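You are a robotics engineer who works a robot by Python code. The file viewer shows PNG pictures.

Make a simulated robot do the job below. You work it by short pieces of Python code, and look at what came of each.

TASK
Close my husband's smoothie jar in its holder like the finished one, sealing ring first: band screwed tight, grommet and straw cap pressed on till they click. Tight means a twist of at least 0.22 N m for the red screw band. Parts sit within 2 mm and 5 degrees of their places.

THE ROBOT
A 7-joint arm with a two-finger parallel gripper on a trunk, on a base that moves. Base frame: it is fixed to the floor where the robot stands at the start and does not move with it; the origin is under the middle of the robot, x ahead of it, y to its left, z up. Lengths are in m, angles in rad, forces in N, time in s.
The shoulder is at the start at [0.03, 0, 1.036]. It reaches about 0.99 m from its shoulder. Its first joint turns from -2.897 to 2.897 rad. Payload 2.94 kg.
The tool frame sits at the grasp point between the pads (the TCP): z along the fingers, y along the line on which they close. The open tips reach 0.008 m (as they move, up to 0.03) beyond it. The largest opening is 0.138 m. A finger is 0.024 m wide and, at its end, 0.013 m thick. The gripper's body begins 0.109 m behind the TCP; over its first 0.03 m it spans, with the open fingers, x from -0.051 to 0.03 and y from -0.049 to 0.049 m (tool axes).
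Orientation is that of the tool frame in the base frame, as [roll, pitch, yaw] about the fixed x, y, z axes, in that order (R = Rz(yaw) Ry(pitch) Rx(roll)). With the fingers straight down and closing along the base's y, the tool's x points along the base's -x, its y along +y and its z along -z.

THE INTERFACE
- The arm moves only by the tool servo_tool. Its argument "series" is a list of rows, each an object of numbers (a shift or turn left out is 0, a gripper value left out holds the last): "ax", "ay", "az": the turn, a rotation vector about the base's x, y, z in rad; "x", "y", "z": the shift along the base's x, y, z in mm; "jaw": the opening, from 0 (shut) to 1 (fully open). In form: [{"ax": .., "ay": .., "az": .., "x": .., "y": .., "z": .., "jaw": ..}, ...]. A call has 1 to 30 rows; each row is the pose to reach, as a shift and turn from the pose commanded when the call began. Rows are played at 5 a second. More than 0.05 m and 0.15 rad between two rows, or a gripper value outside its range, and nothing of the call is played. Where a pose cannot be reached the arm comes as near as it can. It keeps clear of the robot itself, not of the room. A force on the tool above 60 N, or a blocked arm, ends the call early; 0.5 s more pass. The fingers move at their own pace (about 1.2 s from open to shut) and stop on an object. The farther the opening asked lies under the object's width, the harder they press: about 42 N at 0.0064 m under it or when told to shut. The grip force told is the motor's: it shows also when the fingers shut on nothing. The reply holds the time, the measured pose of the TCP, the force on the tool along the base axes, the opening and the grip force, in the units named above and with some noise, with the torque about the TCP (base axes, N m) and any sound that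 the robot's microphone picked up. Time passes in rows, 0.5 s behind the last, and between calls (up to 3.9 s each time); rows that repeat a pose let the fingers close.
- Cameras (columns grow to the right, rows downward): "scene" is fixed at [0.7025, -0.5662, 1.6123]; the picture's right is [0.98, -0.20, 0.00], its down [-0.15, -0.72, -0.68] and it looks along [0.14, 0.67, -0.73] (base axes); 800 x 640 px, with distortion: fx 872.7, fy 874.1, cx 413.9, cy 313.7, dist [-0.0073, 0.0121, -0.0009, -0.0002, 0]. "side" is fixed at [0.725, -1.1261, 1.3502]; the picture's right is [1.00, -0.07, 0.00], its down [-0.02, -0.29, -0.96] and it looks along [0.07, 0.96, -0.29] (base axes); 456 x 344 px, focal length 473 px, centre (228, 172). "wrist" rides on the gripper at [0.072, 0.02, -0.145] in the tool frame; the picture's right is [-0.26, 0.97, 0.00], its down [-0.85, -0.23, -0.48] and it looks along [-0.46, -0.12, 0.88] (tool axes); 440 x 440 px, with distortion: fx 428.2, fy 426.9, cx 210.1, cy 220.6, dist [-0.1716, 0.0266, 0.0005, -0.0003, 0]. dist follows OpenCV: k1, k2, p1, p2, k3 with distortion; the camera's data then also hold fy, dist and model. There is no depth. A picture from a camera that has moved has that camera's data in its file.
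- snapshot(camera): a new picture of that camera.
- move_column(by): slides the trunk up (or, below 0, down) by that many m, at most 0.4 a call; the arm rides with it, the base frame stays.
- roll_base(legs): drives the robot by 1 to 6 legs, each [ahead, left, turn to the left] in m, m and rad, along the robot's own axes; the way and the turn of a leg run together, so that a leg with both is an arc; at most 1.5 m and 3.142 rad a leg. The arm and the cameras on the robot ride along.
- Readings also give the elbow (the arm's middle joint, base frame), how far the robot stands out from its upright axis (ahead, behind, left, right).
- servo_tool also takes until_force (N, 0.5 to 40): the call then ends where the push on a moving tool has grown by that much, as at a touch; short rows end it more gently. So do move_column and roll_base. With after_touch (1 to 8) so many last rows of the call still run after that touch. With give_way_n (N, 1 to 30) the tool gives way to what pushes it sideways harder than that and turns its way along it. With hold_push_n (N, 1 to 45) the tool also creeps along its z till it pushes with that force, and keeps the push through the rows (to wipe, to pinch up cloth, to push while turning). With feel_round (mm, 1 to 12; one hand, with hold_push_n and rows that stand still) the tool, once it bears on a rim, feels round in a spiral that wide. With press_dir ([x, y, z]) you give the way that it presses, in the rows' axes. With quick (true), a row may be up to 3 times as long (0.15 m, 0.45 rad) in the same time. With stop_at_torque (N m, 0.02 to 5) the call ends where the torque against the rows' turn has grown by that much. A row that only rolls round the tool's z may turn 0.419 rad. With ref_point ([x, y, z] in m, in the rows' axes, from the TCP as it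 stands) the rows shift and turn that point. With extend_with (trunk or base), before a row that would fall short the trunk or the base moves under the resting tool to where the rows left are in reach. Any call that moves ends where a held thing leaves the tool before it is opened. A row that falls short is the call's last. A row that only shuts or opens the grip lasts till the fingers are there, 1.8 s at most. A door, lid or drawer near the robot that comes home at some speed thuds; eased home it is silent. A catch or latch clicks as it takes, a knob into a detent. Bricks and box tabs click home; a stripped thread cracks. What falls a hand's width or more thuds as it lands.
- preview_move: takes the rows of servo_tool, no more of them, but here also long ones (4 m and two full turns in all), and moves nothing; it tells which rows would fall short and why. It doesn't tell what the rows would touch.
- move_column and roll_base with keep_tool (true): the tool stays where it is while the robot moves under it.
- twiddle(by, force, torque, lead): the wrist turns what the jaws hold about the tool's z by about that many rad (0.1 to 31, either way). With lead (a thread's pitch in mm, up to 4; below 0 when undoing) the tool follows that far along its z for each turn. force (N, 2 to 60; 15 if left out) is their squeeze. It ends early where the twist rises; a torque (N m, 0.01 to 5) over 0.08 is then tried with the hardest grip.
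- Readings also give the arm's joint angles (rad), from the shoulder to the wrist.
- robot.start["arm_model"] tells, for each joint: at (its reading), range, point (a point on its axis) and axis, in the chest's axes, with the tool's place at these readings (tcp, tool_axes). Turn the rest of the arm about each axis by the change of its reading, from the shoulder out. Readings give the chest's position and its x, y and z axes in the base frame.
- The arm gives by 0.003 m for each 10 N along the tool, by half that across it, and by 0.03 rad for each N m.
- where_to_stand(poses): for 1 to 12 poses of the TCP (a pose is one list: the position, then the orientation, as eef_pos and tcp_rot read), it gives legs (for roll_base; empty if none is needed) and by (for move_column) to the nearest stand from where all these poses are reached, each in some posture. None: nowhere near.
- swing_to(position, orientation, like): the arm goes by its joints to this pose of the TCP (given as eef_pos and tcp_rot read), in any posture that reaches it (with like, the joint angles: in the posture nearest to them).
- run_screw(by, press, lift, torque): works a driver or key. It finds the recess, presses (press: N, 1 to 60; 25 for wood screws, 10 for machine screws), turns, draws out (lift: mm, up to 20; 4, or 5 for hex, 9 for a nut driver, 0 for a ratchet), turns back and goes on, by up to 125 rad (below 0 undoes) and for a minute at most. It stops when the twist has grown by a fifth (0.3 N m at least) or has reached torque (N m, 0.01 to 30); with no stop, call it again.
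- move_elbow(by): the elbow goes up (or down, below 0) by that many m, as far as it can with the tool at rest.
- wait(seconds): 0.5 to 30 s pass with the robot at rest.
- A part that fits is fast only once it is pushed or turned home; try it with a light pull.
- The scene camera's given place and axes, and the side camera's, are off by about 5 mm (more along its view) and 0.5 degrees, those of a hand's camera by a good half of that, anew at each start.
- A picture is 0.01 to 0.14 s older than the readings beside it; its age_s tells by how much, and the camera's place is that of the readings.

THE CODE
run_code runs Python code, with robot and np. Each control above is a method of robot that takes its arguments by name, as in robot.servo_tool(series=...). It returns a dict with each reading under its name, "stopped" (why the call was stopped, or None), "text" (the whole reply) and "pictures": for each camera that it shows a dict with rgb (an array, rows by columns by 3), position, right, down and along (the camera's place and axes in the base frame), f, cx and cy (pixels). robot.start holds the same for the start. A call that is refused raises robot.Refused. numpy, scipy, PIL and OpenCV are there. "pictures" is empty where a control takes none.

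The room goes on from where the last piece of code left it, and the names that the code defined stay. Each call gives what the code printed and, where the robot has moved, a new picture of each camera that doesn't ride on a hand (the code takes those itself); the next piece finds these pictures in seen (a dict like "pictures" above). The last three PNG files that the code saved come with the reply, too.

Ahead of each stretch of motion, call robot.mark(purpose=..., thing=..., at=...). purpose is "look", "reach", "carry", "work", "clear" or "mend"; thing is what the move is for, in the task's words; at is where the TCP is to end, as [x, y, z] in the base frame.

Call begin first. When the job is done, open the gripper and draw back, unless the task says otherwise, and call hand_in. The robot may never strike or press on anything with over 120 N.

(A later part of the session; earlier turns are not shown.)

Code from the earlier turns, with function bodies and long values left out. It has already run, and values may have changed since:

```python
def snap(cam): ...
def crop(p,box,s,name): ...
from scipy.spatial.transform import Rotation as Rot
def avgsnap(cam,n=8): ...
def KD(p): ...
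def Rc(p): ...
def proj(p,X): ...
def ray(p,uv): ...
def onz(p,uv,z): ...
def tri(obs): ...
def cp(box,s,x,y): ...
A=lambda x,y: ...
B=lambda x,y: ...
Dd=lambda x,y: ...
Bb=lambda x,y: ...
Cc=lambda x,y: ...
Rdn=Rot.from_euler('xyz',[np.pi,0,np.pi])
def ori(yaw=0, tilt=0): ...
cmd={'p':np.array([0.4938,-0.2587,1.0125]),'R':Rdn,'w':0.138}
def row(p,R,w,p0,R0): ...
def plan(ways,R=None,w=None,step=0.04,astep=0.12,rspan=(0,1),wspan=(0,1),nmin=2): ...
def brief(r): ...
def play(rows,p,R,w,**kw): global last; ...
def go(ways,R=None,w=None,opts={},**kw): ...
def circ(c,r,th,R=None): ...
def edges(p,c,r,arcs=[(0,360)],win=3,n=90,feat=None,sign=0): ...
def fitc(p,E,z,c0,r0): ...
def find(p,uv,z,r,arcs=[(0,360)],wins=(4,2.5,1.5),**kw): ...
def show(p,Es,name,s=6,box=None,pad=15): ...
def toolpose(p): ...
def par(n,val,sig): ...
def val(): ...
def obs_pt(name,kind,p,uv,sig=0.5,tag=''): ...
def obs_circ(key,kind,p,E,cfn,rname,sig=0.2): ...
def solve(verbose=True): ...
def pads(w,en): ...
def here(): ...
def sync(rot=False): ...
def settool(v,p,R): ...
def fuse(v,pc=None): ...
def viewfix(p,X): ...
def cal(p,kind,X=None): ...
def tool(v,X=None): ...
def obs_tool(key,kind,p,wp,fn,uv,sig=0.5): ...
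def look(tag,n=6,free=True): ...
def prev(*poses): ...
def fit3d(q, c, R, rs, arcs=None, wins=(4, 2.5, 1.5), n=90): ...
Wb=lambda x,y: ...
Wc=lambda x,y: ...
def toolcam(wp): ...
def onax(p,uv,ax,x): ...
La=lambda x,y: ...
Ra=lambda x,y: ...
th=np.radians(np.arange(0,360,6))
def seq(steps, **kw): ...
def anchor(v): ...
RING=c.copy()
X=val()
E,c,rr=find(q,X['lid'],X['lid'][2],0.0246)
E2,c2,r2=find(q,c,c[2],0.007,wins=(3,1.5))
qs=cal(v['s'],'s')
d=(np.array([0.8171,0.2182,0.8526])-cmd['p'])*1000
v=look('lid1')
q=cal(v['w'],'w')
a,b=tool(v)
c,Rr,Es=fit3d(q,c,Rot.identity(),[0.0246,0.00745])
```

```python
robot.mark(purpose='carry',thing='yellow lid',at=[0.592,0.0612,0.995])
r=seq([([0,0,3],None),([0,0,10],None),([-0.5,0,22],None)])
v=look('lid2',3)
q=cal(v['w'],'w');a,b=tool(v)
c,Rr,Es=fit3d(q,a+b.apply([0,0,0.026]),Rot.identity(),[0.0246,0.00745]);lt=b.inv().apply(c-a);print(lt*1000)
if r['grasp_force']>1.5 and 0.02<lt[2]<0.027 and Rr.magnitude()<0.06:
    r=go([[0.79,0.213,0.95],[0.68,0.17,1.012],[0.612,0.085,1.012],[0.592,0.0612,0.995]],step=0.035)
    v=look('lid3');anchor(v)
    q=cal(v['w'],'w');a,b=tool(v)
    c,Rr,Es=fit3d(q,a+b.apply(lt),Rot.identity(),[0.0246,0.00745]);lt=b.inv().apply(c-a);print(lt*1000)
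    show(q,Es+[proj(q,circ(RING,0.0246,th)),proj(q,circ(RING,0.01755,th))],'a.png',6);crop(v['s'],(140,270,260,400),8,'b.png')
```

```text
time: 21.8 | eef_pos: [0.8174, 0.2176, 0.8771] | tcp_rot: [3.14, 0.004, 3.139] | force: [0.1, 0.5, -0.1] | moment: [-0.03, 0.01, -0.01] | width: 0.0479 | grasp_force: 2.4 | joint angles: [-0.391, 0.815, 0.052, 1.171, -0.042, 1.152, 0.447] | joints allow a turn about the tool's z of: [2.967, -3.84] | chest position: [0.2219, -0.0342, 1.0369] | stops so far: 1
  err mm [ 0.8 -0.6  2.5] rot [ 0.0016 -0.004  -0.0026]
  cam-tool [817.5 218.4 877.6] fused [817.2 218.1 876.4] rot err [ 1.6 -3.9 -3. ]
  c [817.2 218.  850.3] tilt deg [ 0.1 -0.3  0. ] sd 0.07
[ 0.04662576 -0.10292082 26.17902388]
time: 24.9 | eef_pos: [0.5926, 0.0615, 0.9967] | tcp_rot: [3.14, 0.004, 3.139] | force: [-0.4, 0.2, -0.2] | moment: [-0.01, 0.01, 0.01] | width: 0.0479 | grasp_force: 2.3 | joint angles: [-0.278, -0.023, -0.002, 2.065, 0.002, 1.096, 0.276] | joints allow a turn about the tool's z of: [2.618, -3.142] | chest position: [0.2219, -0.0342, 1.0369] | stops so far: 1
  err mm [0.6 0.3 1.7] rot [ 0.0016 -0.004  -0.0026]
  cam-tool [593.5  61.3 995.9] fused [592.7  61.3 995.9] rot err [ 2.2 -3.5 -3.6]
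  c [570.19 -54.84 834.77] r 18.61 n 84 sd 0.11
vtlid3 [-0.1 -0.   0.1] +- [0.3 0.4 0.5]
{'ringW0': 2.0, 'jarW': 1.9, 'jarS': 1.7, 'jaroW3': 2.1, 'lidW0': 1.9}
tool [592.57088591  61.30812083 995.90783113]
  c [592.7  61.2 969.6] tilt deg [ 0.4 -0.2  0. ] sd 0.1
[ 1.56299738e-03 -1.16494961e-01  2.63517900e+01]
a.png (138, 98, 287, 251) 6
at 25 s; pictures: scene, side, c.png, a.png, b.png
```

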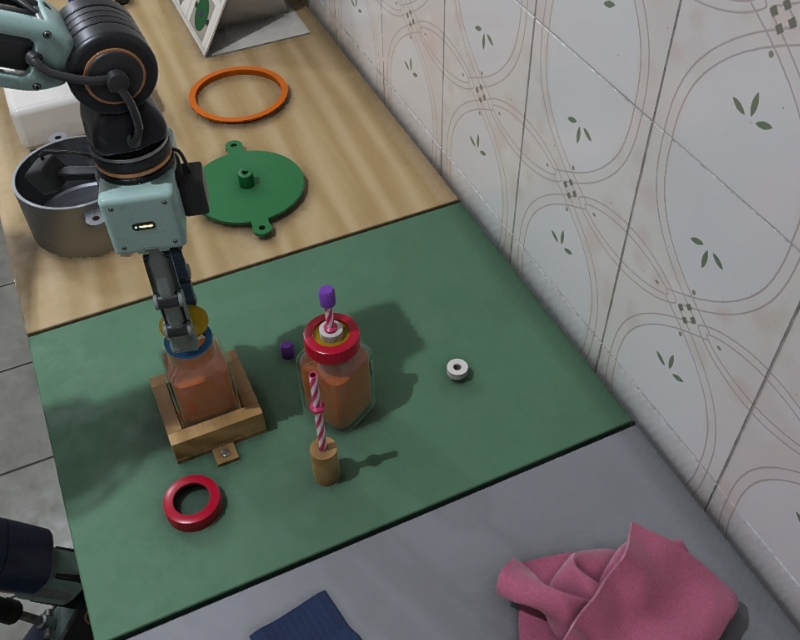

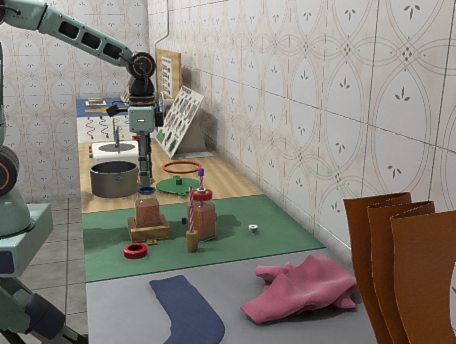

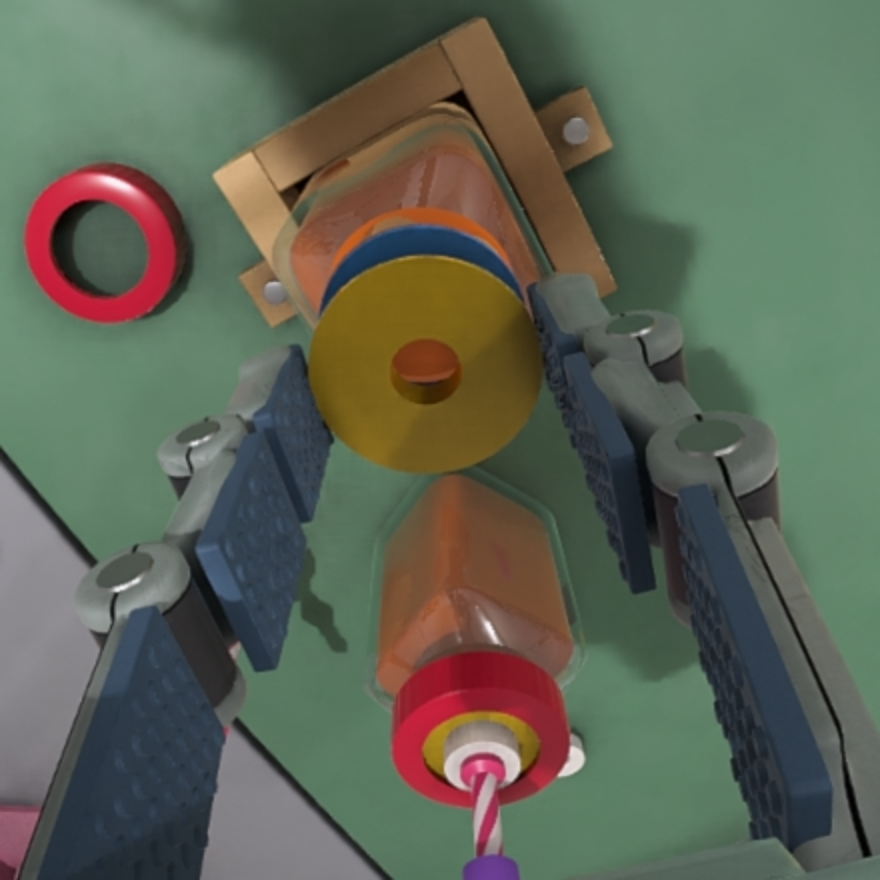

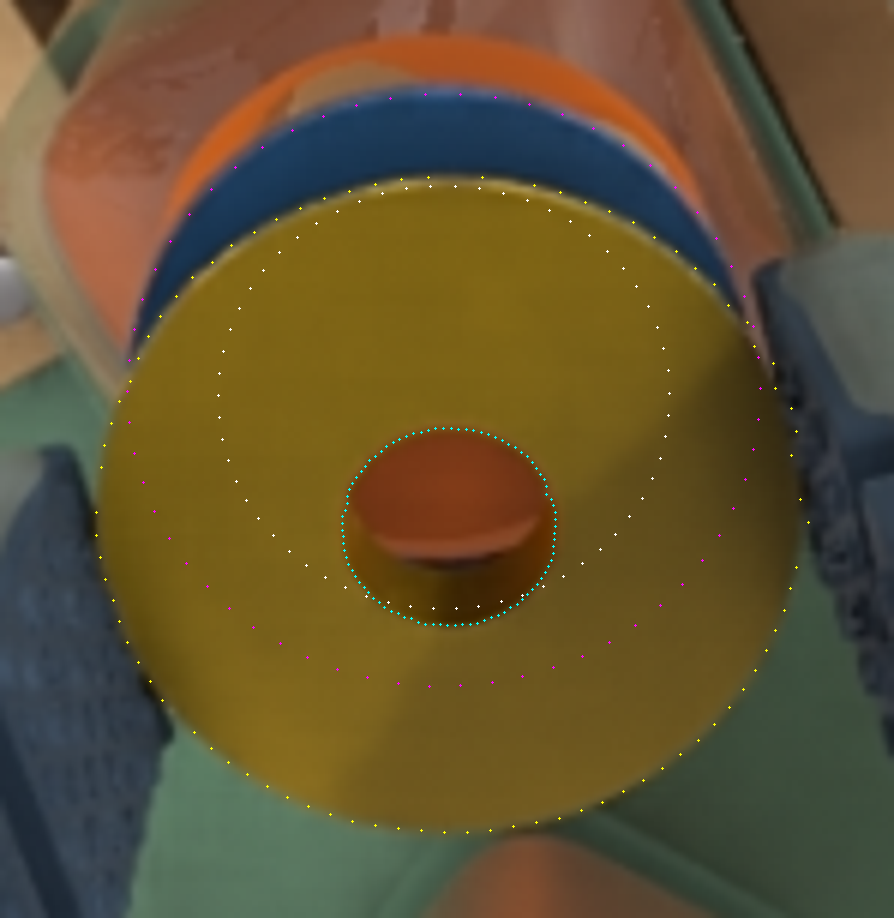

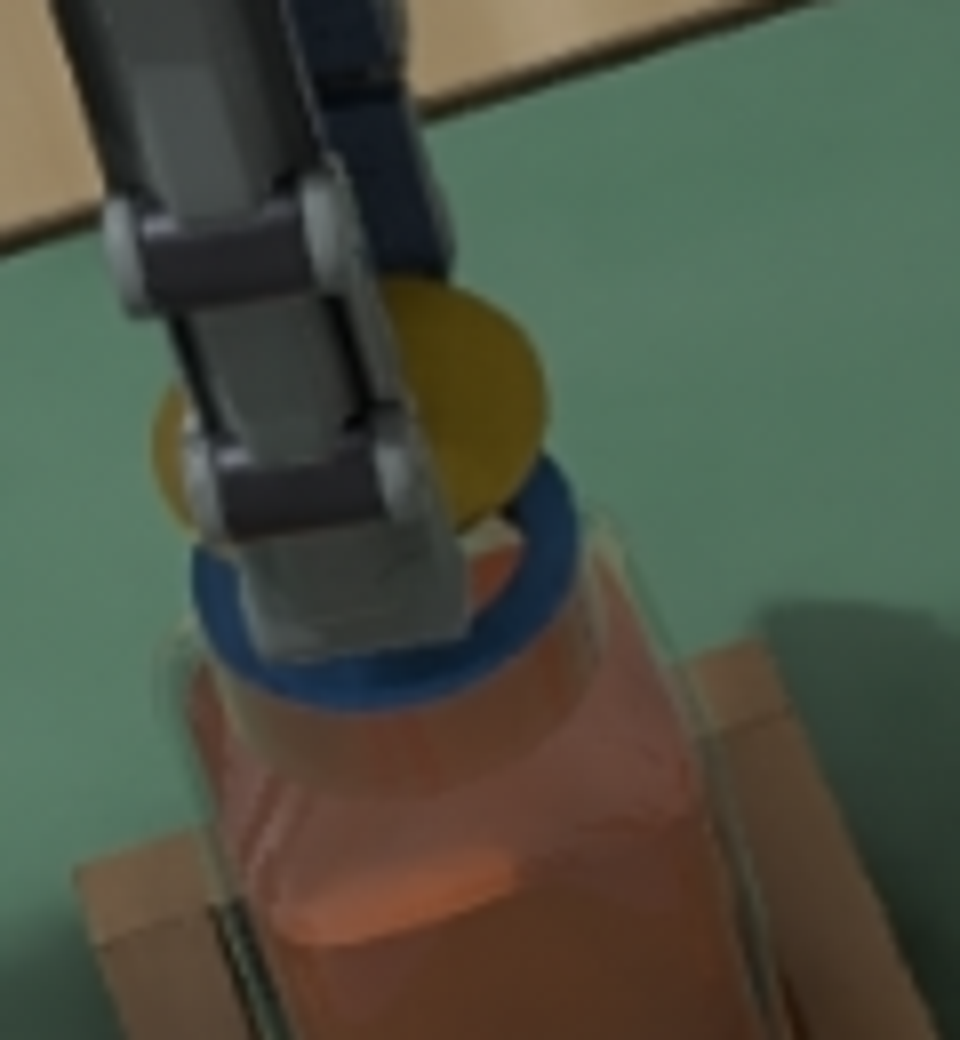

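```python
robot.mark(purpose='carry',thing='yellow lid',at=[0.5917,0.0612,0.9763])
r=seq([([-0.3,0,z],None) for z in (-4,-8.5,-12,-14.5,-17,-18.7)])
v=look('lid4')
q=cal(v['w'],'w');a,b=tool(v)
c,Rr,Es=fit3d(q,a+b.apply(lt),Rot.identity(),[0.0246,0.00745]);print(b.inv().apply(c-a)*1000)
crop(v['s'],(140,270,260,400),8,'b.png')
```

```text
time: 26.3 | eef_pos: [0.5927, 0.0599, 0.9774] | tcp_rot: [3.14, 0.004, 3.139] | force: [-0.1, 0.0, -1.0] | moment: [0.0, -0.02, 0.0] | width: 0.0479 | grasp_force: 2.5 | joint angles: [-0.276, -0.002, -0.003, 2.101, 0.0, 1.038, 0.274] | joints allow a turn about the tool's z of: [2.618, -3.142] | chest position: [0.2218, -0.0342, 1.0369] | stops so far: 1
  err mm [ 1.  -1.3  1.1] rot [ 0.0016 -0.004  -0.0026]
  cam-tool [592.4  60.3 977.7] fused [592.3  60.5 977.1] rot err [ 1.1 -3.  -2.8]
  c [592.6  60.4 951.3] tilt deg [-1.3  4.5  0. ] sd 0.07
[-0.2623984  -0.1092931  25.85107666]
at 26 s; pictures: scene, side, c.png, b.png
```

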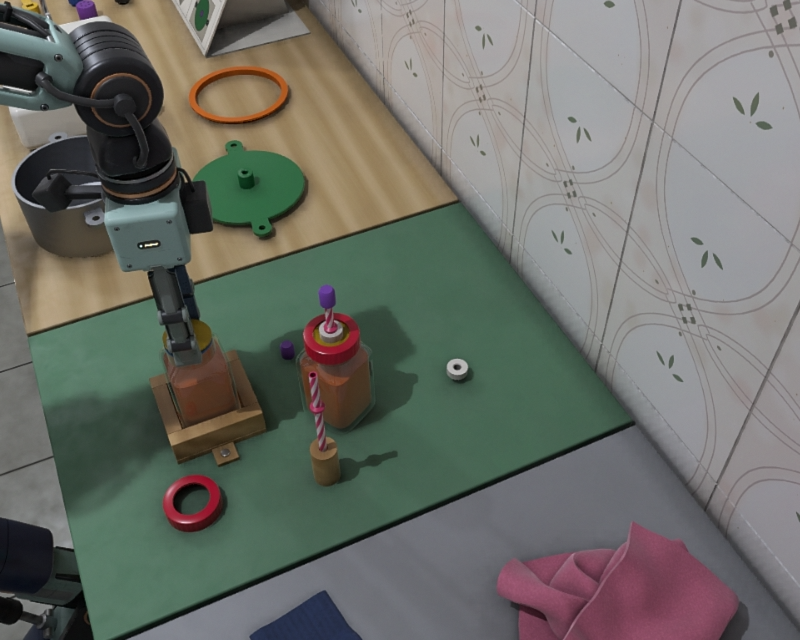

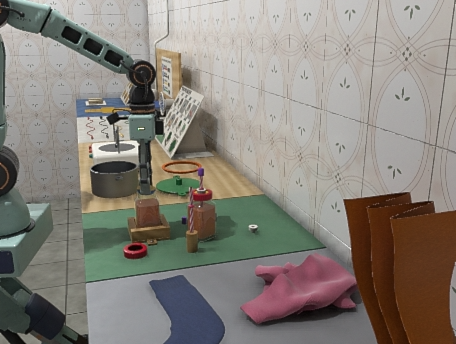

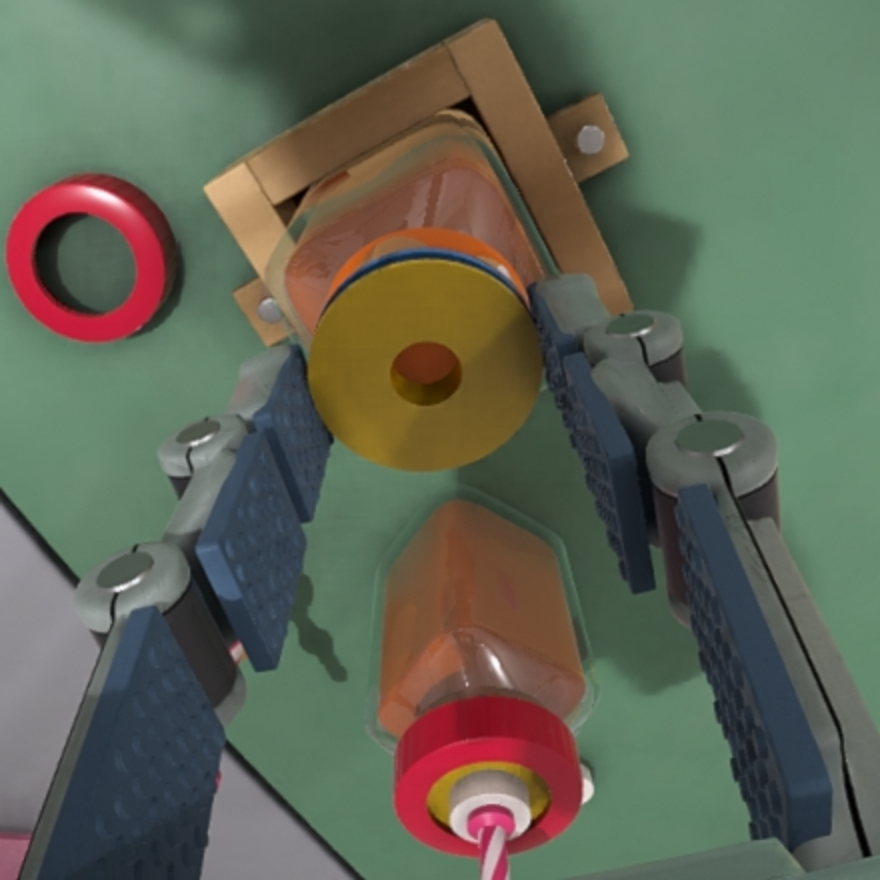

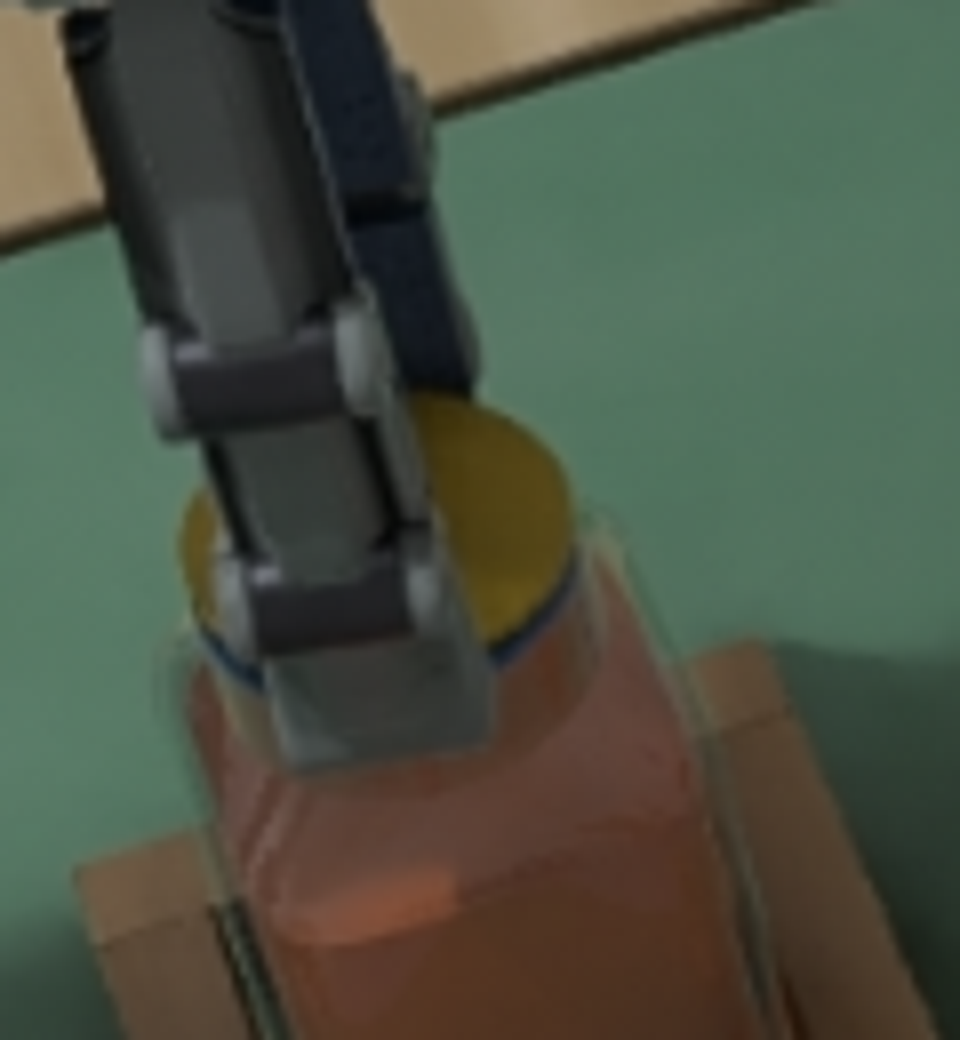

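```python
robot.mark(purpose='clear',thing='yellow lid',at=[0.592,0.0615,0.985])
r=seq([([0.2,0.4,-0.5],0.0473),([0.2,0.4,-0.5],0.053),([0.2,0.4,2],0.058),([0.2,0.4,9],0.062)])
v=look('lid5');anchor(v)
q=cal(v['w'],'w');a,b=tool(v)
c,Rr,Es=fit3d(q,RING+[0,0,0.003],Rot.identity(),[0.0245,0.00742])
crop(v['s'],(140,270,260,400),8,'b.png')
```

```text
time: 27.6 | eef_pos: [0.5923, 0.0613, 0.9868] | tcp_rot: [3.14, 0.004, 3.139] | force: [0.5, 0.1, -0.1] | moment: [0.0, -0.02, -0.02] | width: 0.062 | grasp_force: 0.1 | joint angles: [-0.276, -0.01, -0.002, 2.084, 0.0, 1.065, 0.278] | joints allow a turn about the tool's z of: [2.618, -3.142] | chest position: [0.2219, -0.0342, 1.0369] | stops so far: 1
  err mm [ 0.4 -0.3  1.5] rot [ 0.0016 -0.004  -0.0026]
  cam-tool [593.3  62.1 986.6] fused [592.5  61.7 986.2] rot err [ 1.3 -4.  -2.6]
  c [569.82 -54.77 834.72] r 18.67 n 79 sd 0.11
vtlid5 [ 0.1 -0.   0. ] +- [0.3 0.4 0.5]
{'ringW0': 2.0, 'jarW': 1.9, 'jarS': 1.7, 'jaroW3': 2.1, 'lidW0': 1.9}
tool [592.62532357  61.61601752 986.23466243]
  c [591.9  60.3 948.2] tilt deg [ 0.2 -0.4 -0. ] sd 0.07
at 28 s; pictures: scene, side, c.png, b.png
```

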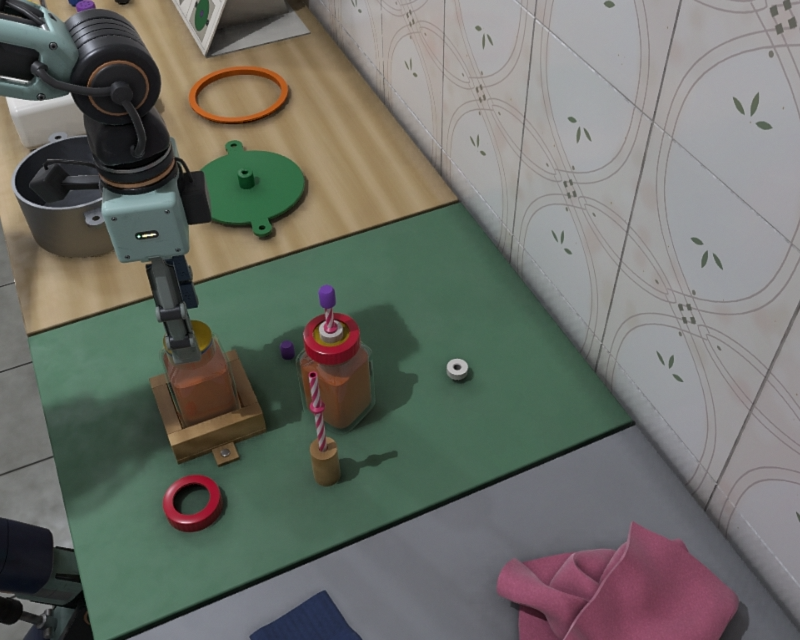

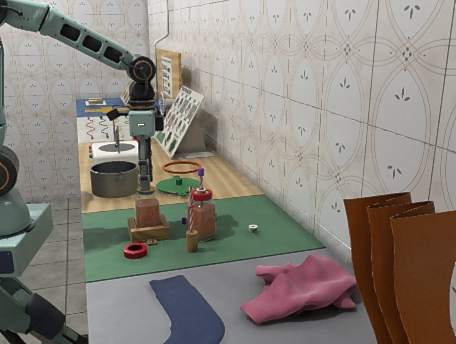

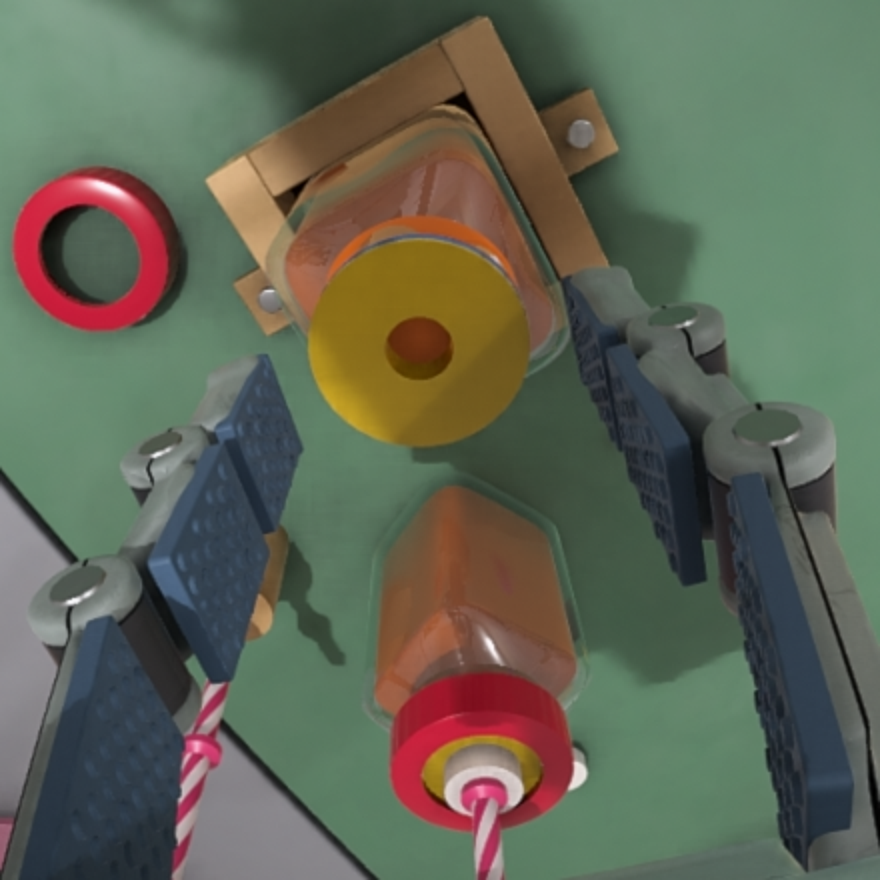

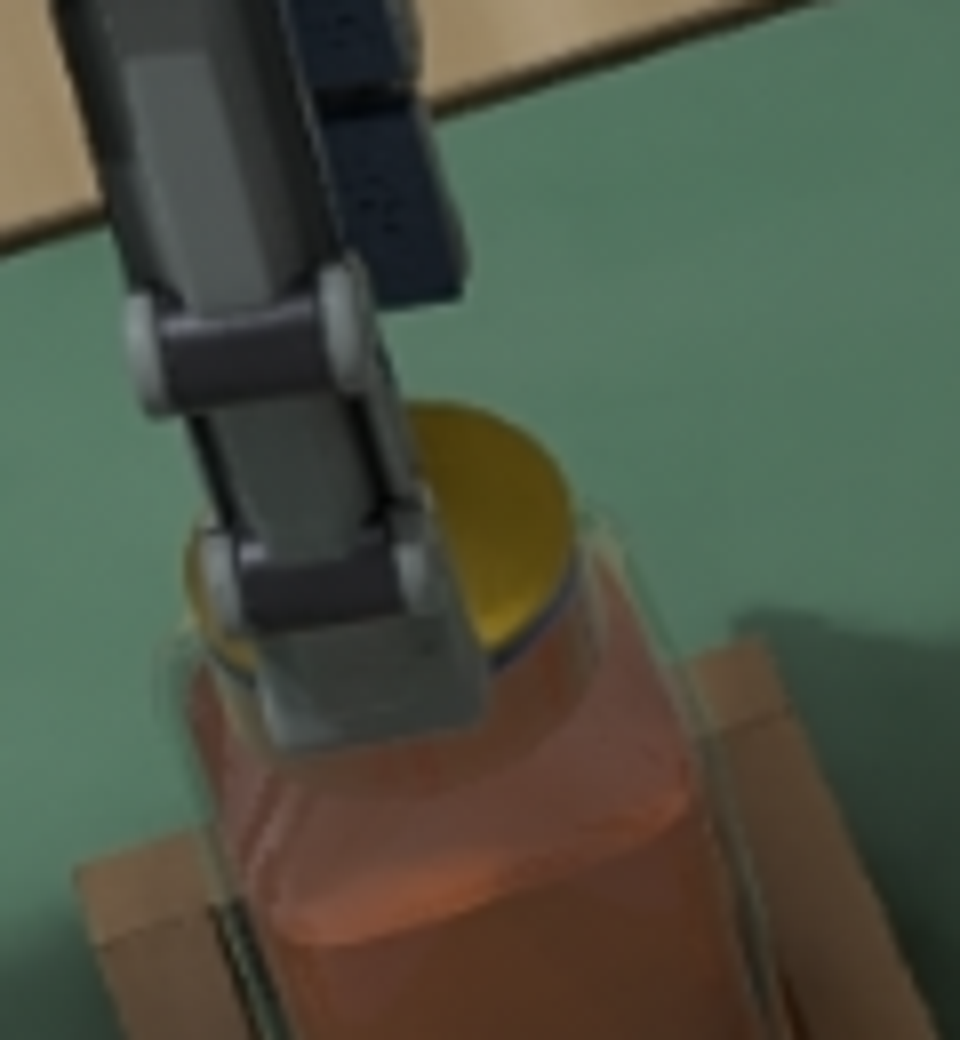

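```python
LID=c.copy()
Rb=ori(np.radians(104))
rows=plan([[0.586,0.02,0.992],[0.574,-0.042,0.975],[0.5702,-0.0549,0.93],[0.5702,-0.0549,0.873]],Rb,0.070,step=0.03,astep=0.145)
print(len(rows[0]),robot.preview_move(series=rows[0])['text'])
robot.mark(purpose='reach',thing='red screw band',at=[0.5702,-0.0549,0.873])
r=play(*rows)
v=look('band0')
q=cal(v['w'],'w');X=val()
E,c,rr=find(q,X['band'],X['band'][2],0.0186,wins=(4,2,1.5));E2,c2,r2=find(q,c,c[2]-0.003,0.0285,arcs=[(10,170)],wins=(4,2,1.5))
show(q,[E,E2],'a.png',6);crop(v['s'],(130,300,260,550),5,'b.png')
```

```text
15 every row is in reach
time: 31.1 | eef_pos: [0.5719, -0.0541, 0.8724] | tcp_rot: [3.14, 0.0, -1.321] | force: [-0.2, -0.2, -0.4] | moment: [0.05, 0.0, 0.0] | width: 0.0682 | grasp_force: 0.1 | joint angles: [-0.14, 0.101, -0.208, 2.344, 0.035, 0.702, -1.915] | joints allow a turn about the tool's z of: [5.934, -1.047] | chest position: [0.2218, -0.0342, 1.0369] | stops so far: 1
  err mm [ 1.7  0.8 -0.6] rot [-0.0004  0.0015  0.0055]
  cam-tool [571.9 -53.8 872.3] fused [571.3 -54.3 872.6] rot err [0.4 1.9 4.5]
  c [570.58 -55.   834.7 ] r 18.87 n 73 sd 0.07
  c [570.64 -53.96 831.7 ] r 28.9 n 35 sd 0.08
a.png (136, 117, 289, 244) 6
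at 31 s; pictures: scene, side, c.png, a.png, b.png
```

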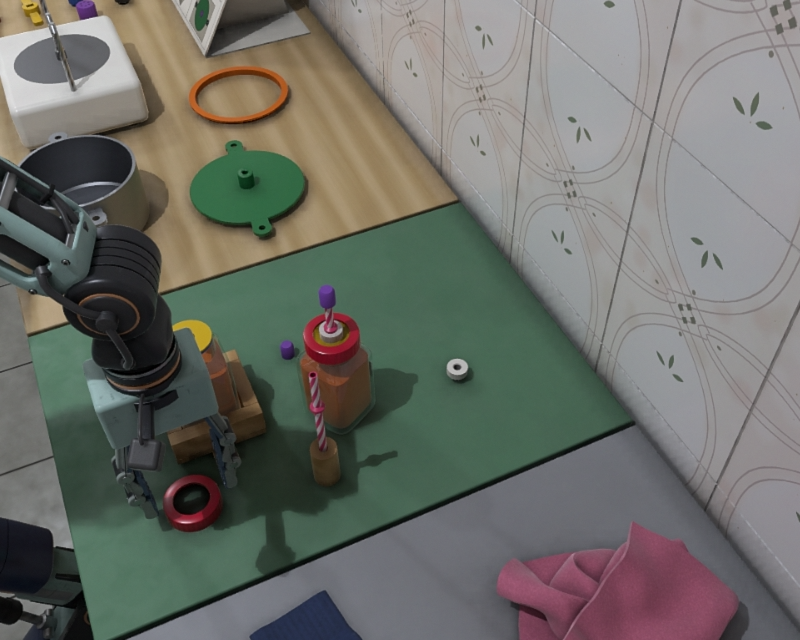

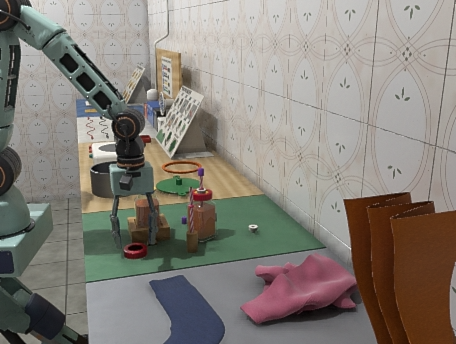

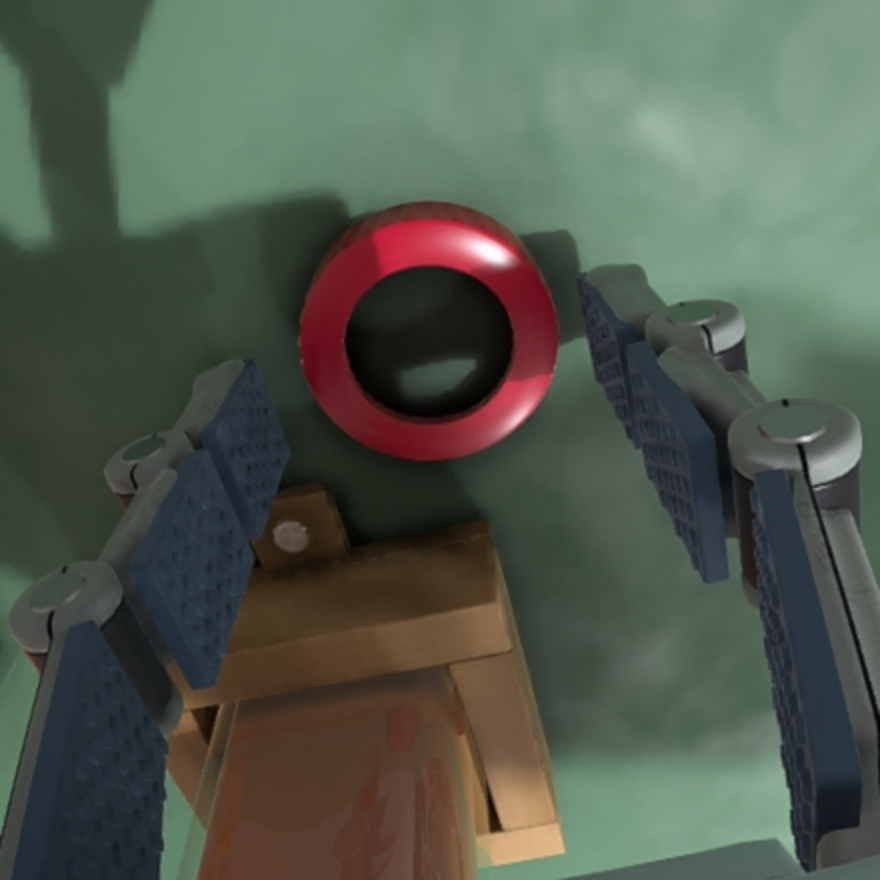

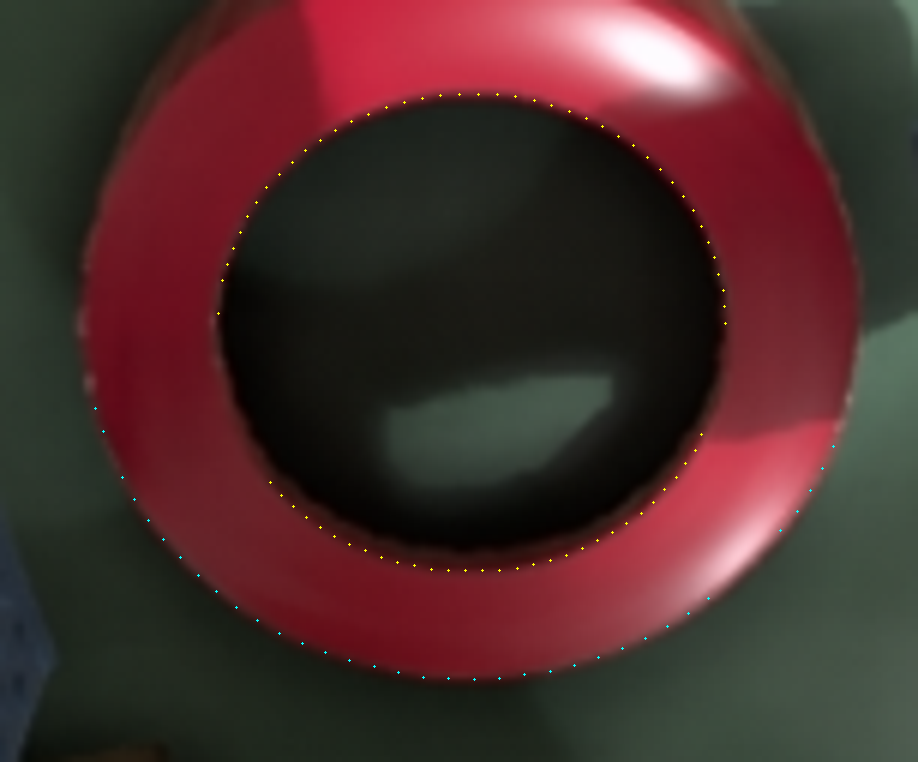

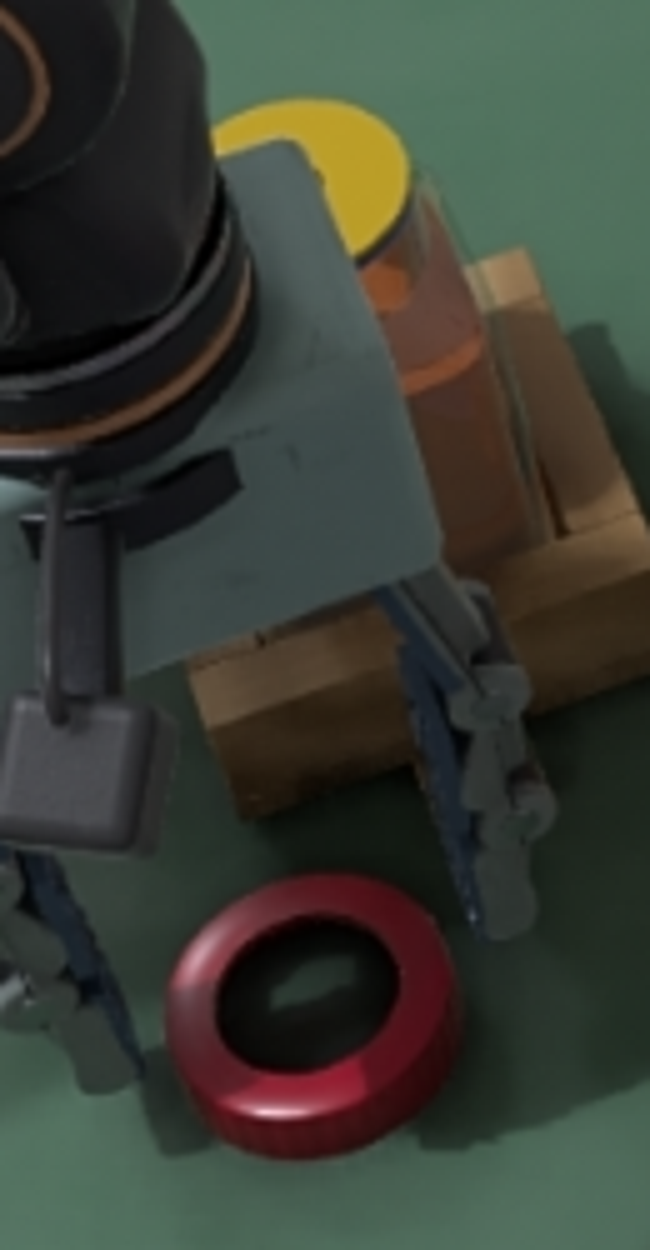

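```python
par('r_bandi2',0.0188,0.002)
obs_circ('bandWb0','w',v['w'],E,'band','r_bandi2',0.25)
obs_pt('screw','w',v['w'],np.array([144.7,267.5]),0.7,'b0')
solve(['tw','rw','band','vtband0','jar','r_bandi2'])
robot.mark(purpose='reach',thing='red screw band',at=[0.5704,-0.0552,0.8513])
d=(np.array([0.5696,-0.0557,0.8513])-cmd['p'])*1000
r=seq([(d*[1,1,0.3],None),(d*[1,1,0.65],0.066),(d*[1,1,0.9],0.063),(d,0.060),(d,0.0535)])
v=look('band1')
q=cal(v['w'],'w');a,b=tool(v)
E,c,rr=find(q,val()['band'],val()['band'][2],0.0188,wins=(4,2,1.5));bandT=b.inv().apply(c-a);print(bandT*1000)
```

```text
tw [-1.2  0.7  8.2] +- [0.4 0.5 0.9]
rw [-9.1 -0.7  0.8] +- [2.  2.  1.1]
band [570.2 -54.8 834.6] +- [0.4 0.3 1. ]
jar [591.9  60.8 944.2] +- [0.3 0.3 0.9]
vtband0 [-0.4  0.1 -0. ] +- [0.4 0.4 0.6]
r_bandi2 [18.9] +- [0.1]
{'ringW0': 2.0, 'jarW': 1.9, 'jarS': 1.7, 'jaroW3': 2.1, 'lidW0': 1.9}
time: 32.8 | eef_pos: [0.5708, -0.0556, 0.8525] | tcp_rot: [3.14, 0.005, -1.33] | force: [-0.6, -0.5, 0.2] | moment: [0.01, -0.01, 0.01] | width: 0.0581 | grasp_force: 22.9 | joint angles: [-0.223, 0.155, -0.305, 2.363, 0.082, 0.634, -1.958] | joints allow a turn about the tool's z of: [5.934, -1.047] | chest position: [0.2218, -0.0342, 1.0368] | stops so far: 1
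  err mm [1.2 0.1 1.2] rot [ 0.0045  0.0027 -0.0035]
  cam-tool [571.2 -55.2 852.1] fused [570.5 -55.5 852. ] rot err [ 3.   2.8 -4.3]
  c [570.26 -54.28 834.56] r 18.97 n 69 sd 0.06
[-1.18415141 -0.06520116 17.41220402]
at 33 s; pictures: scene, side, c.png
```

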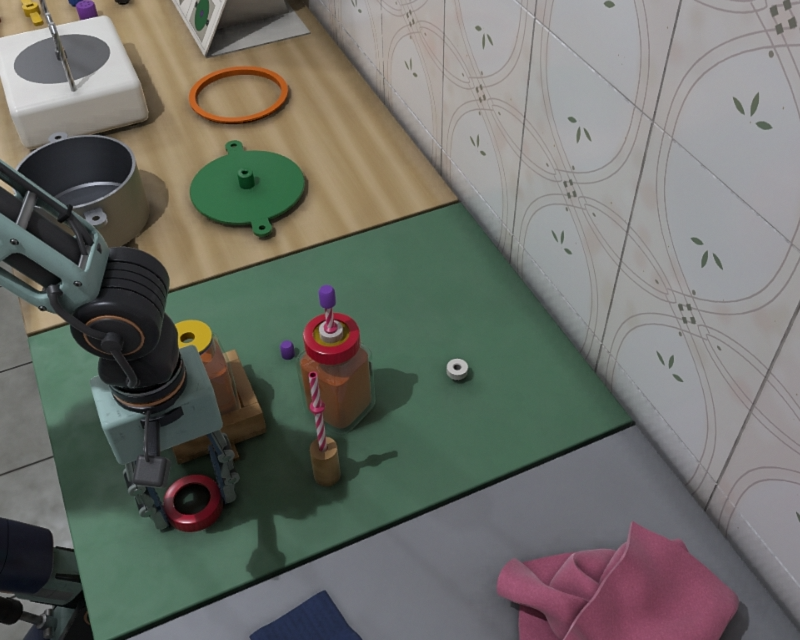

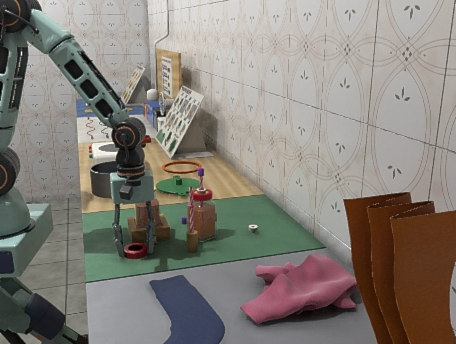

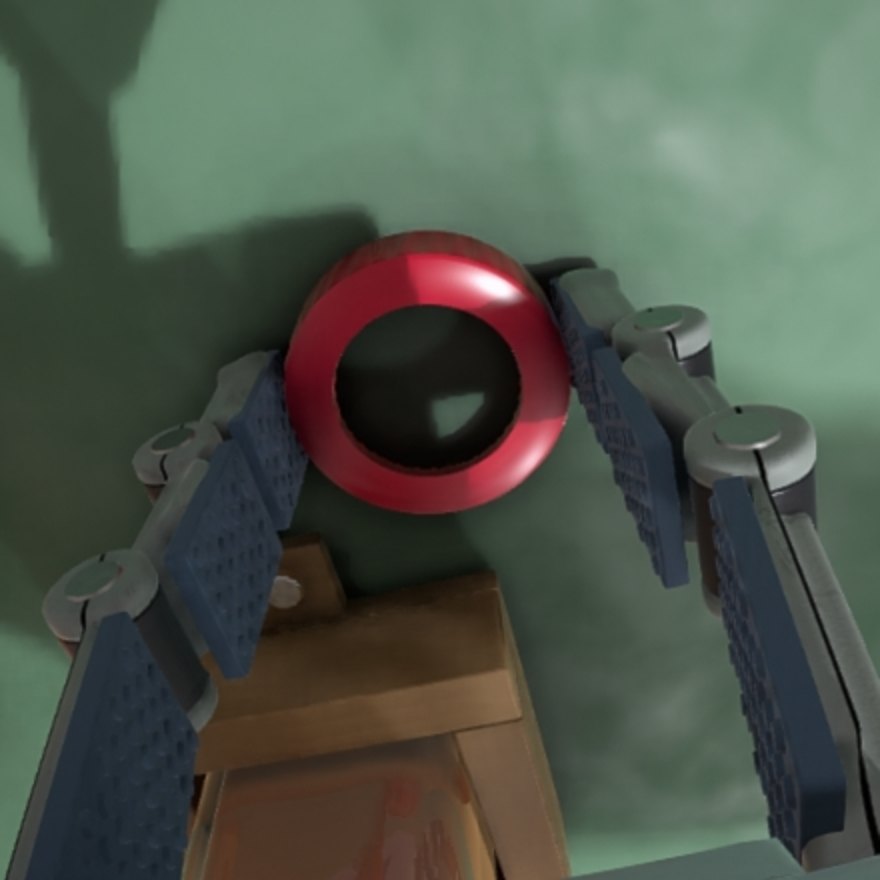

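```python
Rb2=ori(np.radians(165))
tgt=np.array([0.5919,0.0607,0.994])-Rb2.apply([-0.0009,0,0])
rows=plan([[0.571,-0.053,0.93],[0.577,-0.025,0.998],[0.589,0.045,1.008],tgt],Rb2,step=0.03,astep=0.14,rspan=(0.2,0.95))
print(len(rows[0]),robot.preview_move(series=rows[0])['text'])
robot.mark(purpose='carry',thing='red screw band',at=list(tgt))
r=play(*rows)
v=look('band2')
q=cal(v['w'],'w');a,b=tool(v);X=val()
c0=a+b.apply(bandT)
E,c,rr=find(q,c0,c0[2],0.0189,wins=(3,2,1.5));print(b.inv().apply(c-a)*1000)
E2,c2,r2=find(q,LID,0.949,0.0074,wins=(4,2,1.5))
show(q,[E,E2],'a.png',6,pad=45);crop(v['s'],(130,270,260,400),8,'b.png')
```

```text
13 every row is in reach
time: 35.8 | eef_pos: [0.5929, 0.059, 0.9944] | tcp_rot: [-3.14, 0.001, -0.261] | force: [-0.4, -0.6, 0.3] | moment: [0.0, 0.01, 0.01] | width: 0.0581 | grasp_force: 22.4 | joint angles: [-0.415, -0.017, -0.147, 2.063, 0.0, 1.094, -2.611] | joints allow a turn about the tool's z of: [5.585, -0.349] | chest position: [0.2219, -0.0342, 1.0368] | stops so far: 1
  err mm [ 0.1 -1.5  0.4] rot [0.0018 0.0006 0.0008]
  cam-tool [593.2  59.1 994.6] fused [593.   59.5 994.3] rot err [ 2.1 -0.1  0.8]
  c [591.93  59.97 976.94] r 18.98 n 69 sd 0.08
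[-1.1099546  -0.13932906 17.41232465]
  c [590.88  60.77 949.  ] r 7.5 n 83 sd 0.07
a.png (120, 106, 304, 282) 6
at 36 s; pictures: scene, side, c.png, a.png, b.png
```

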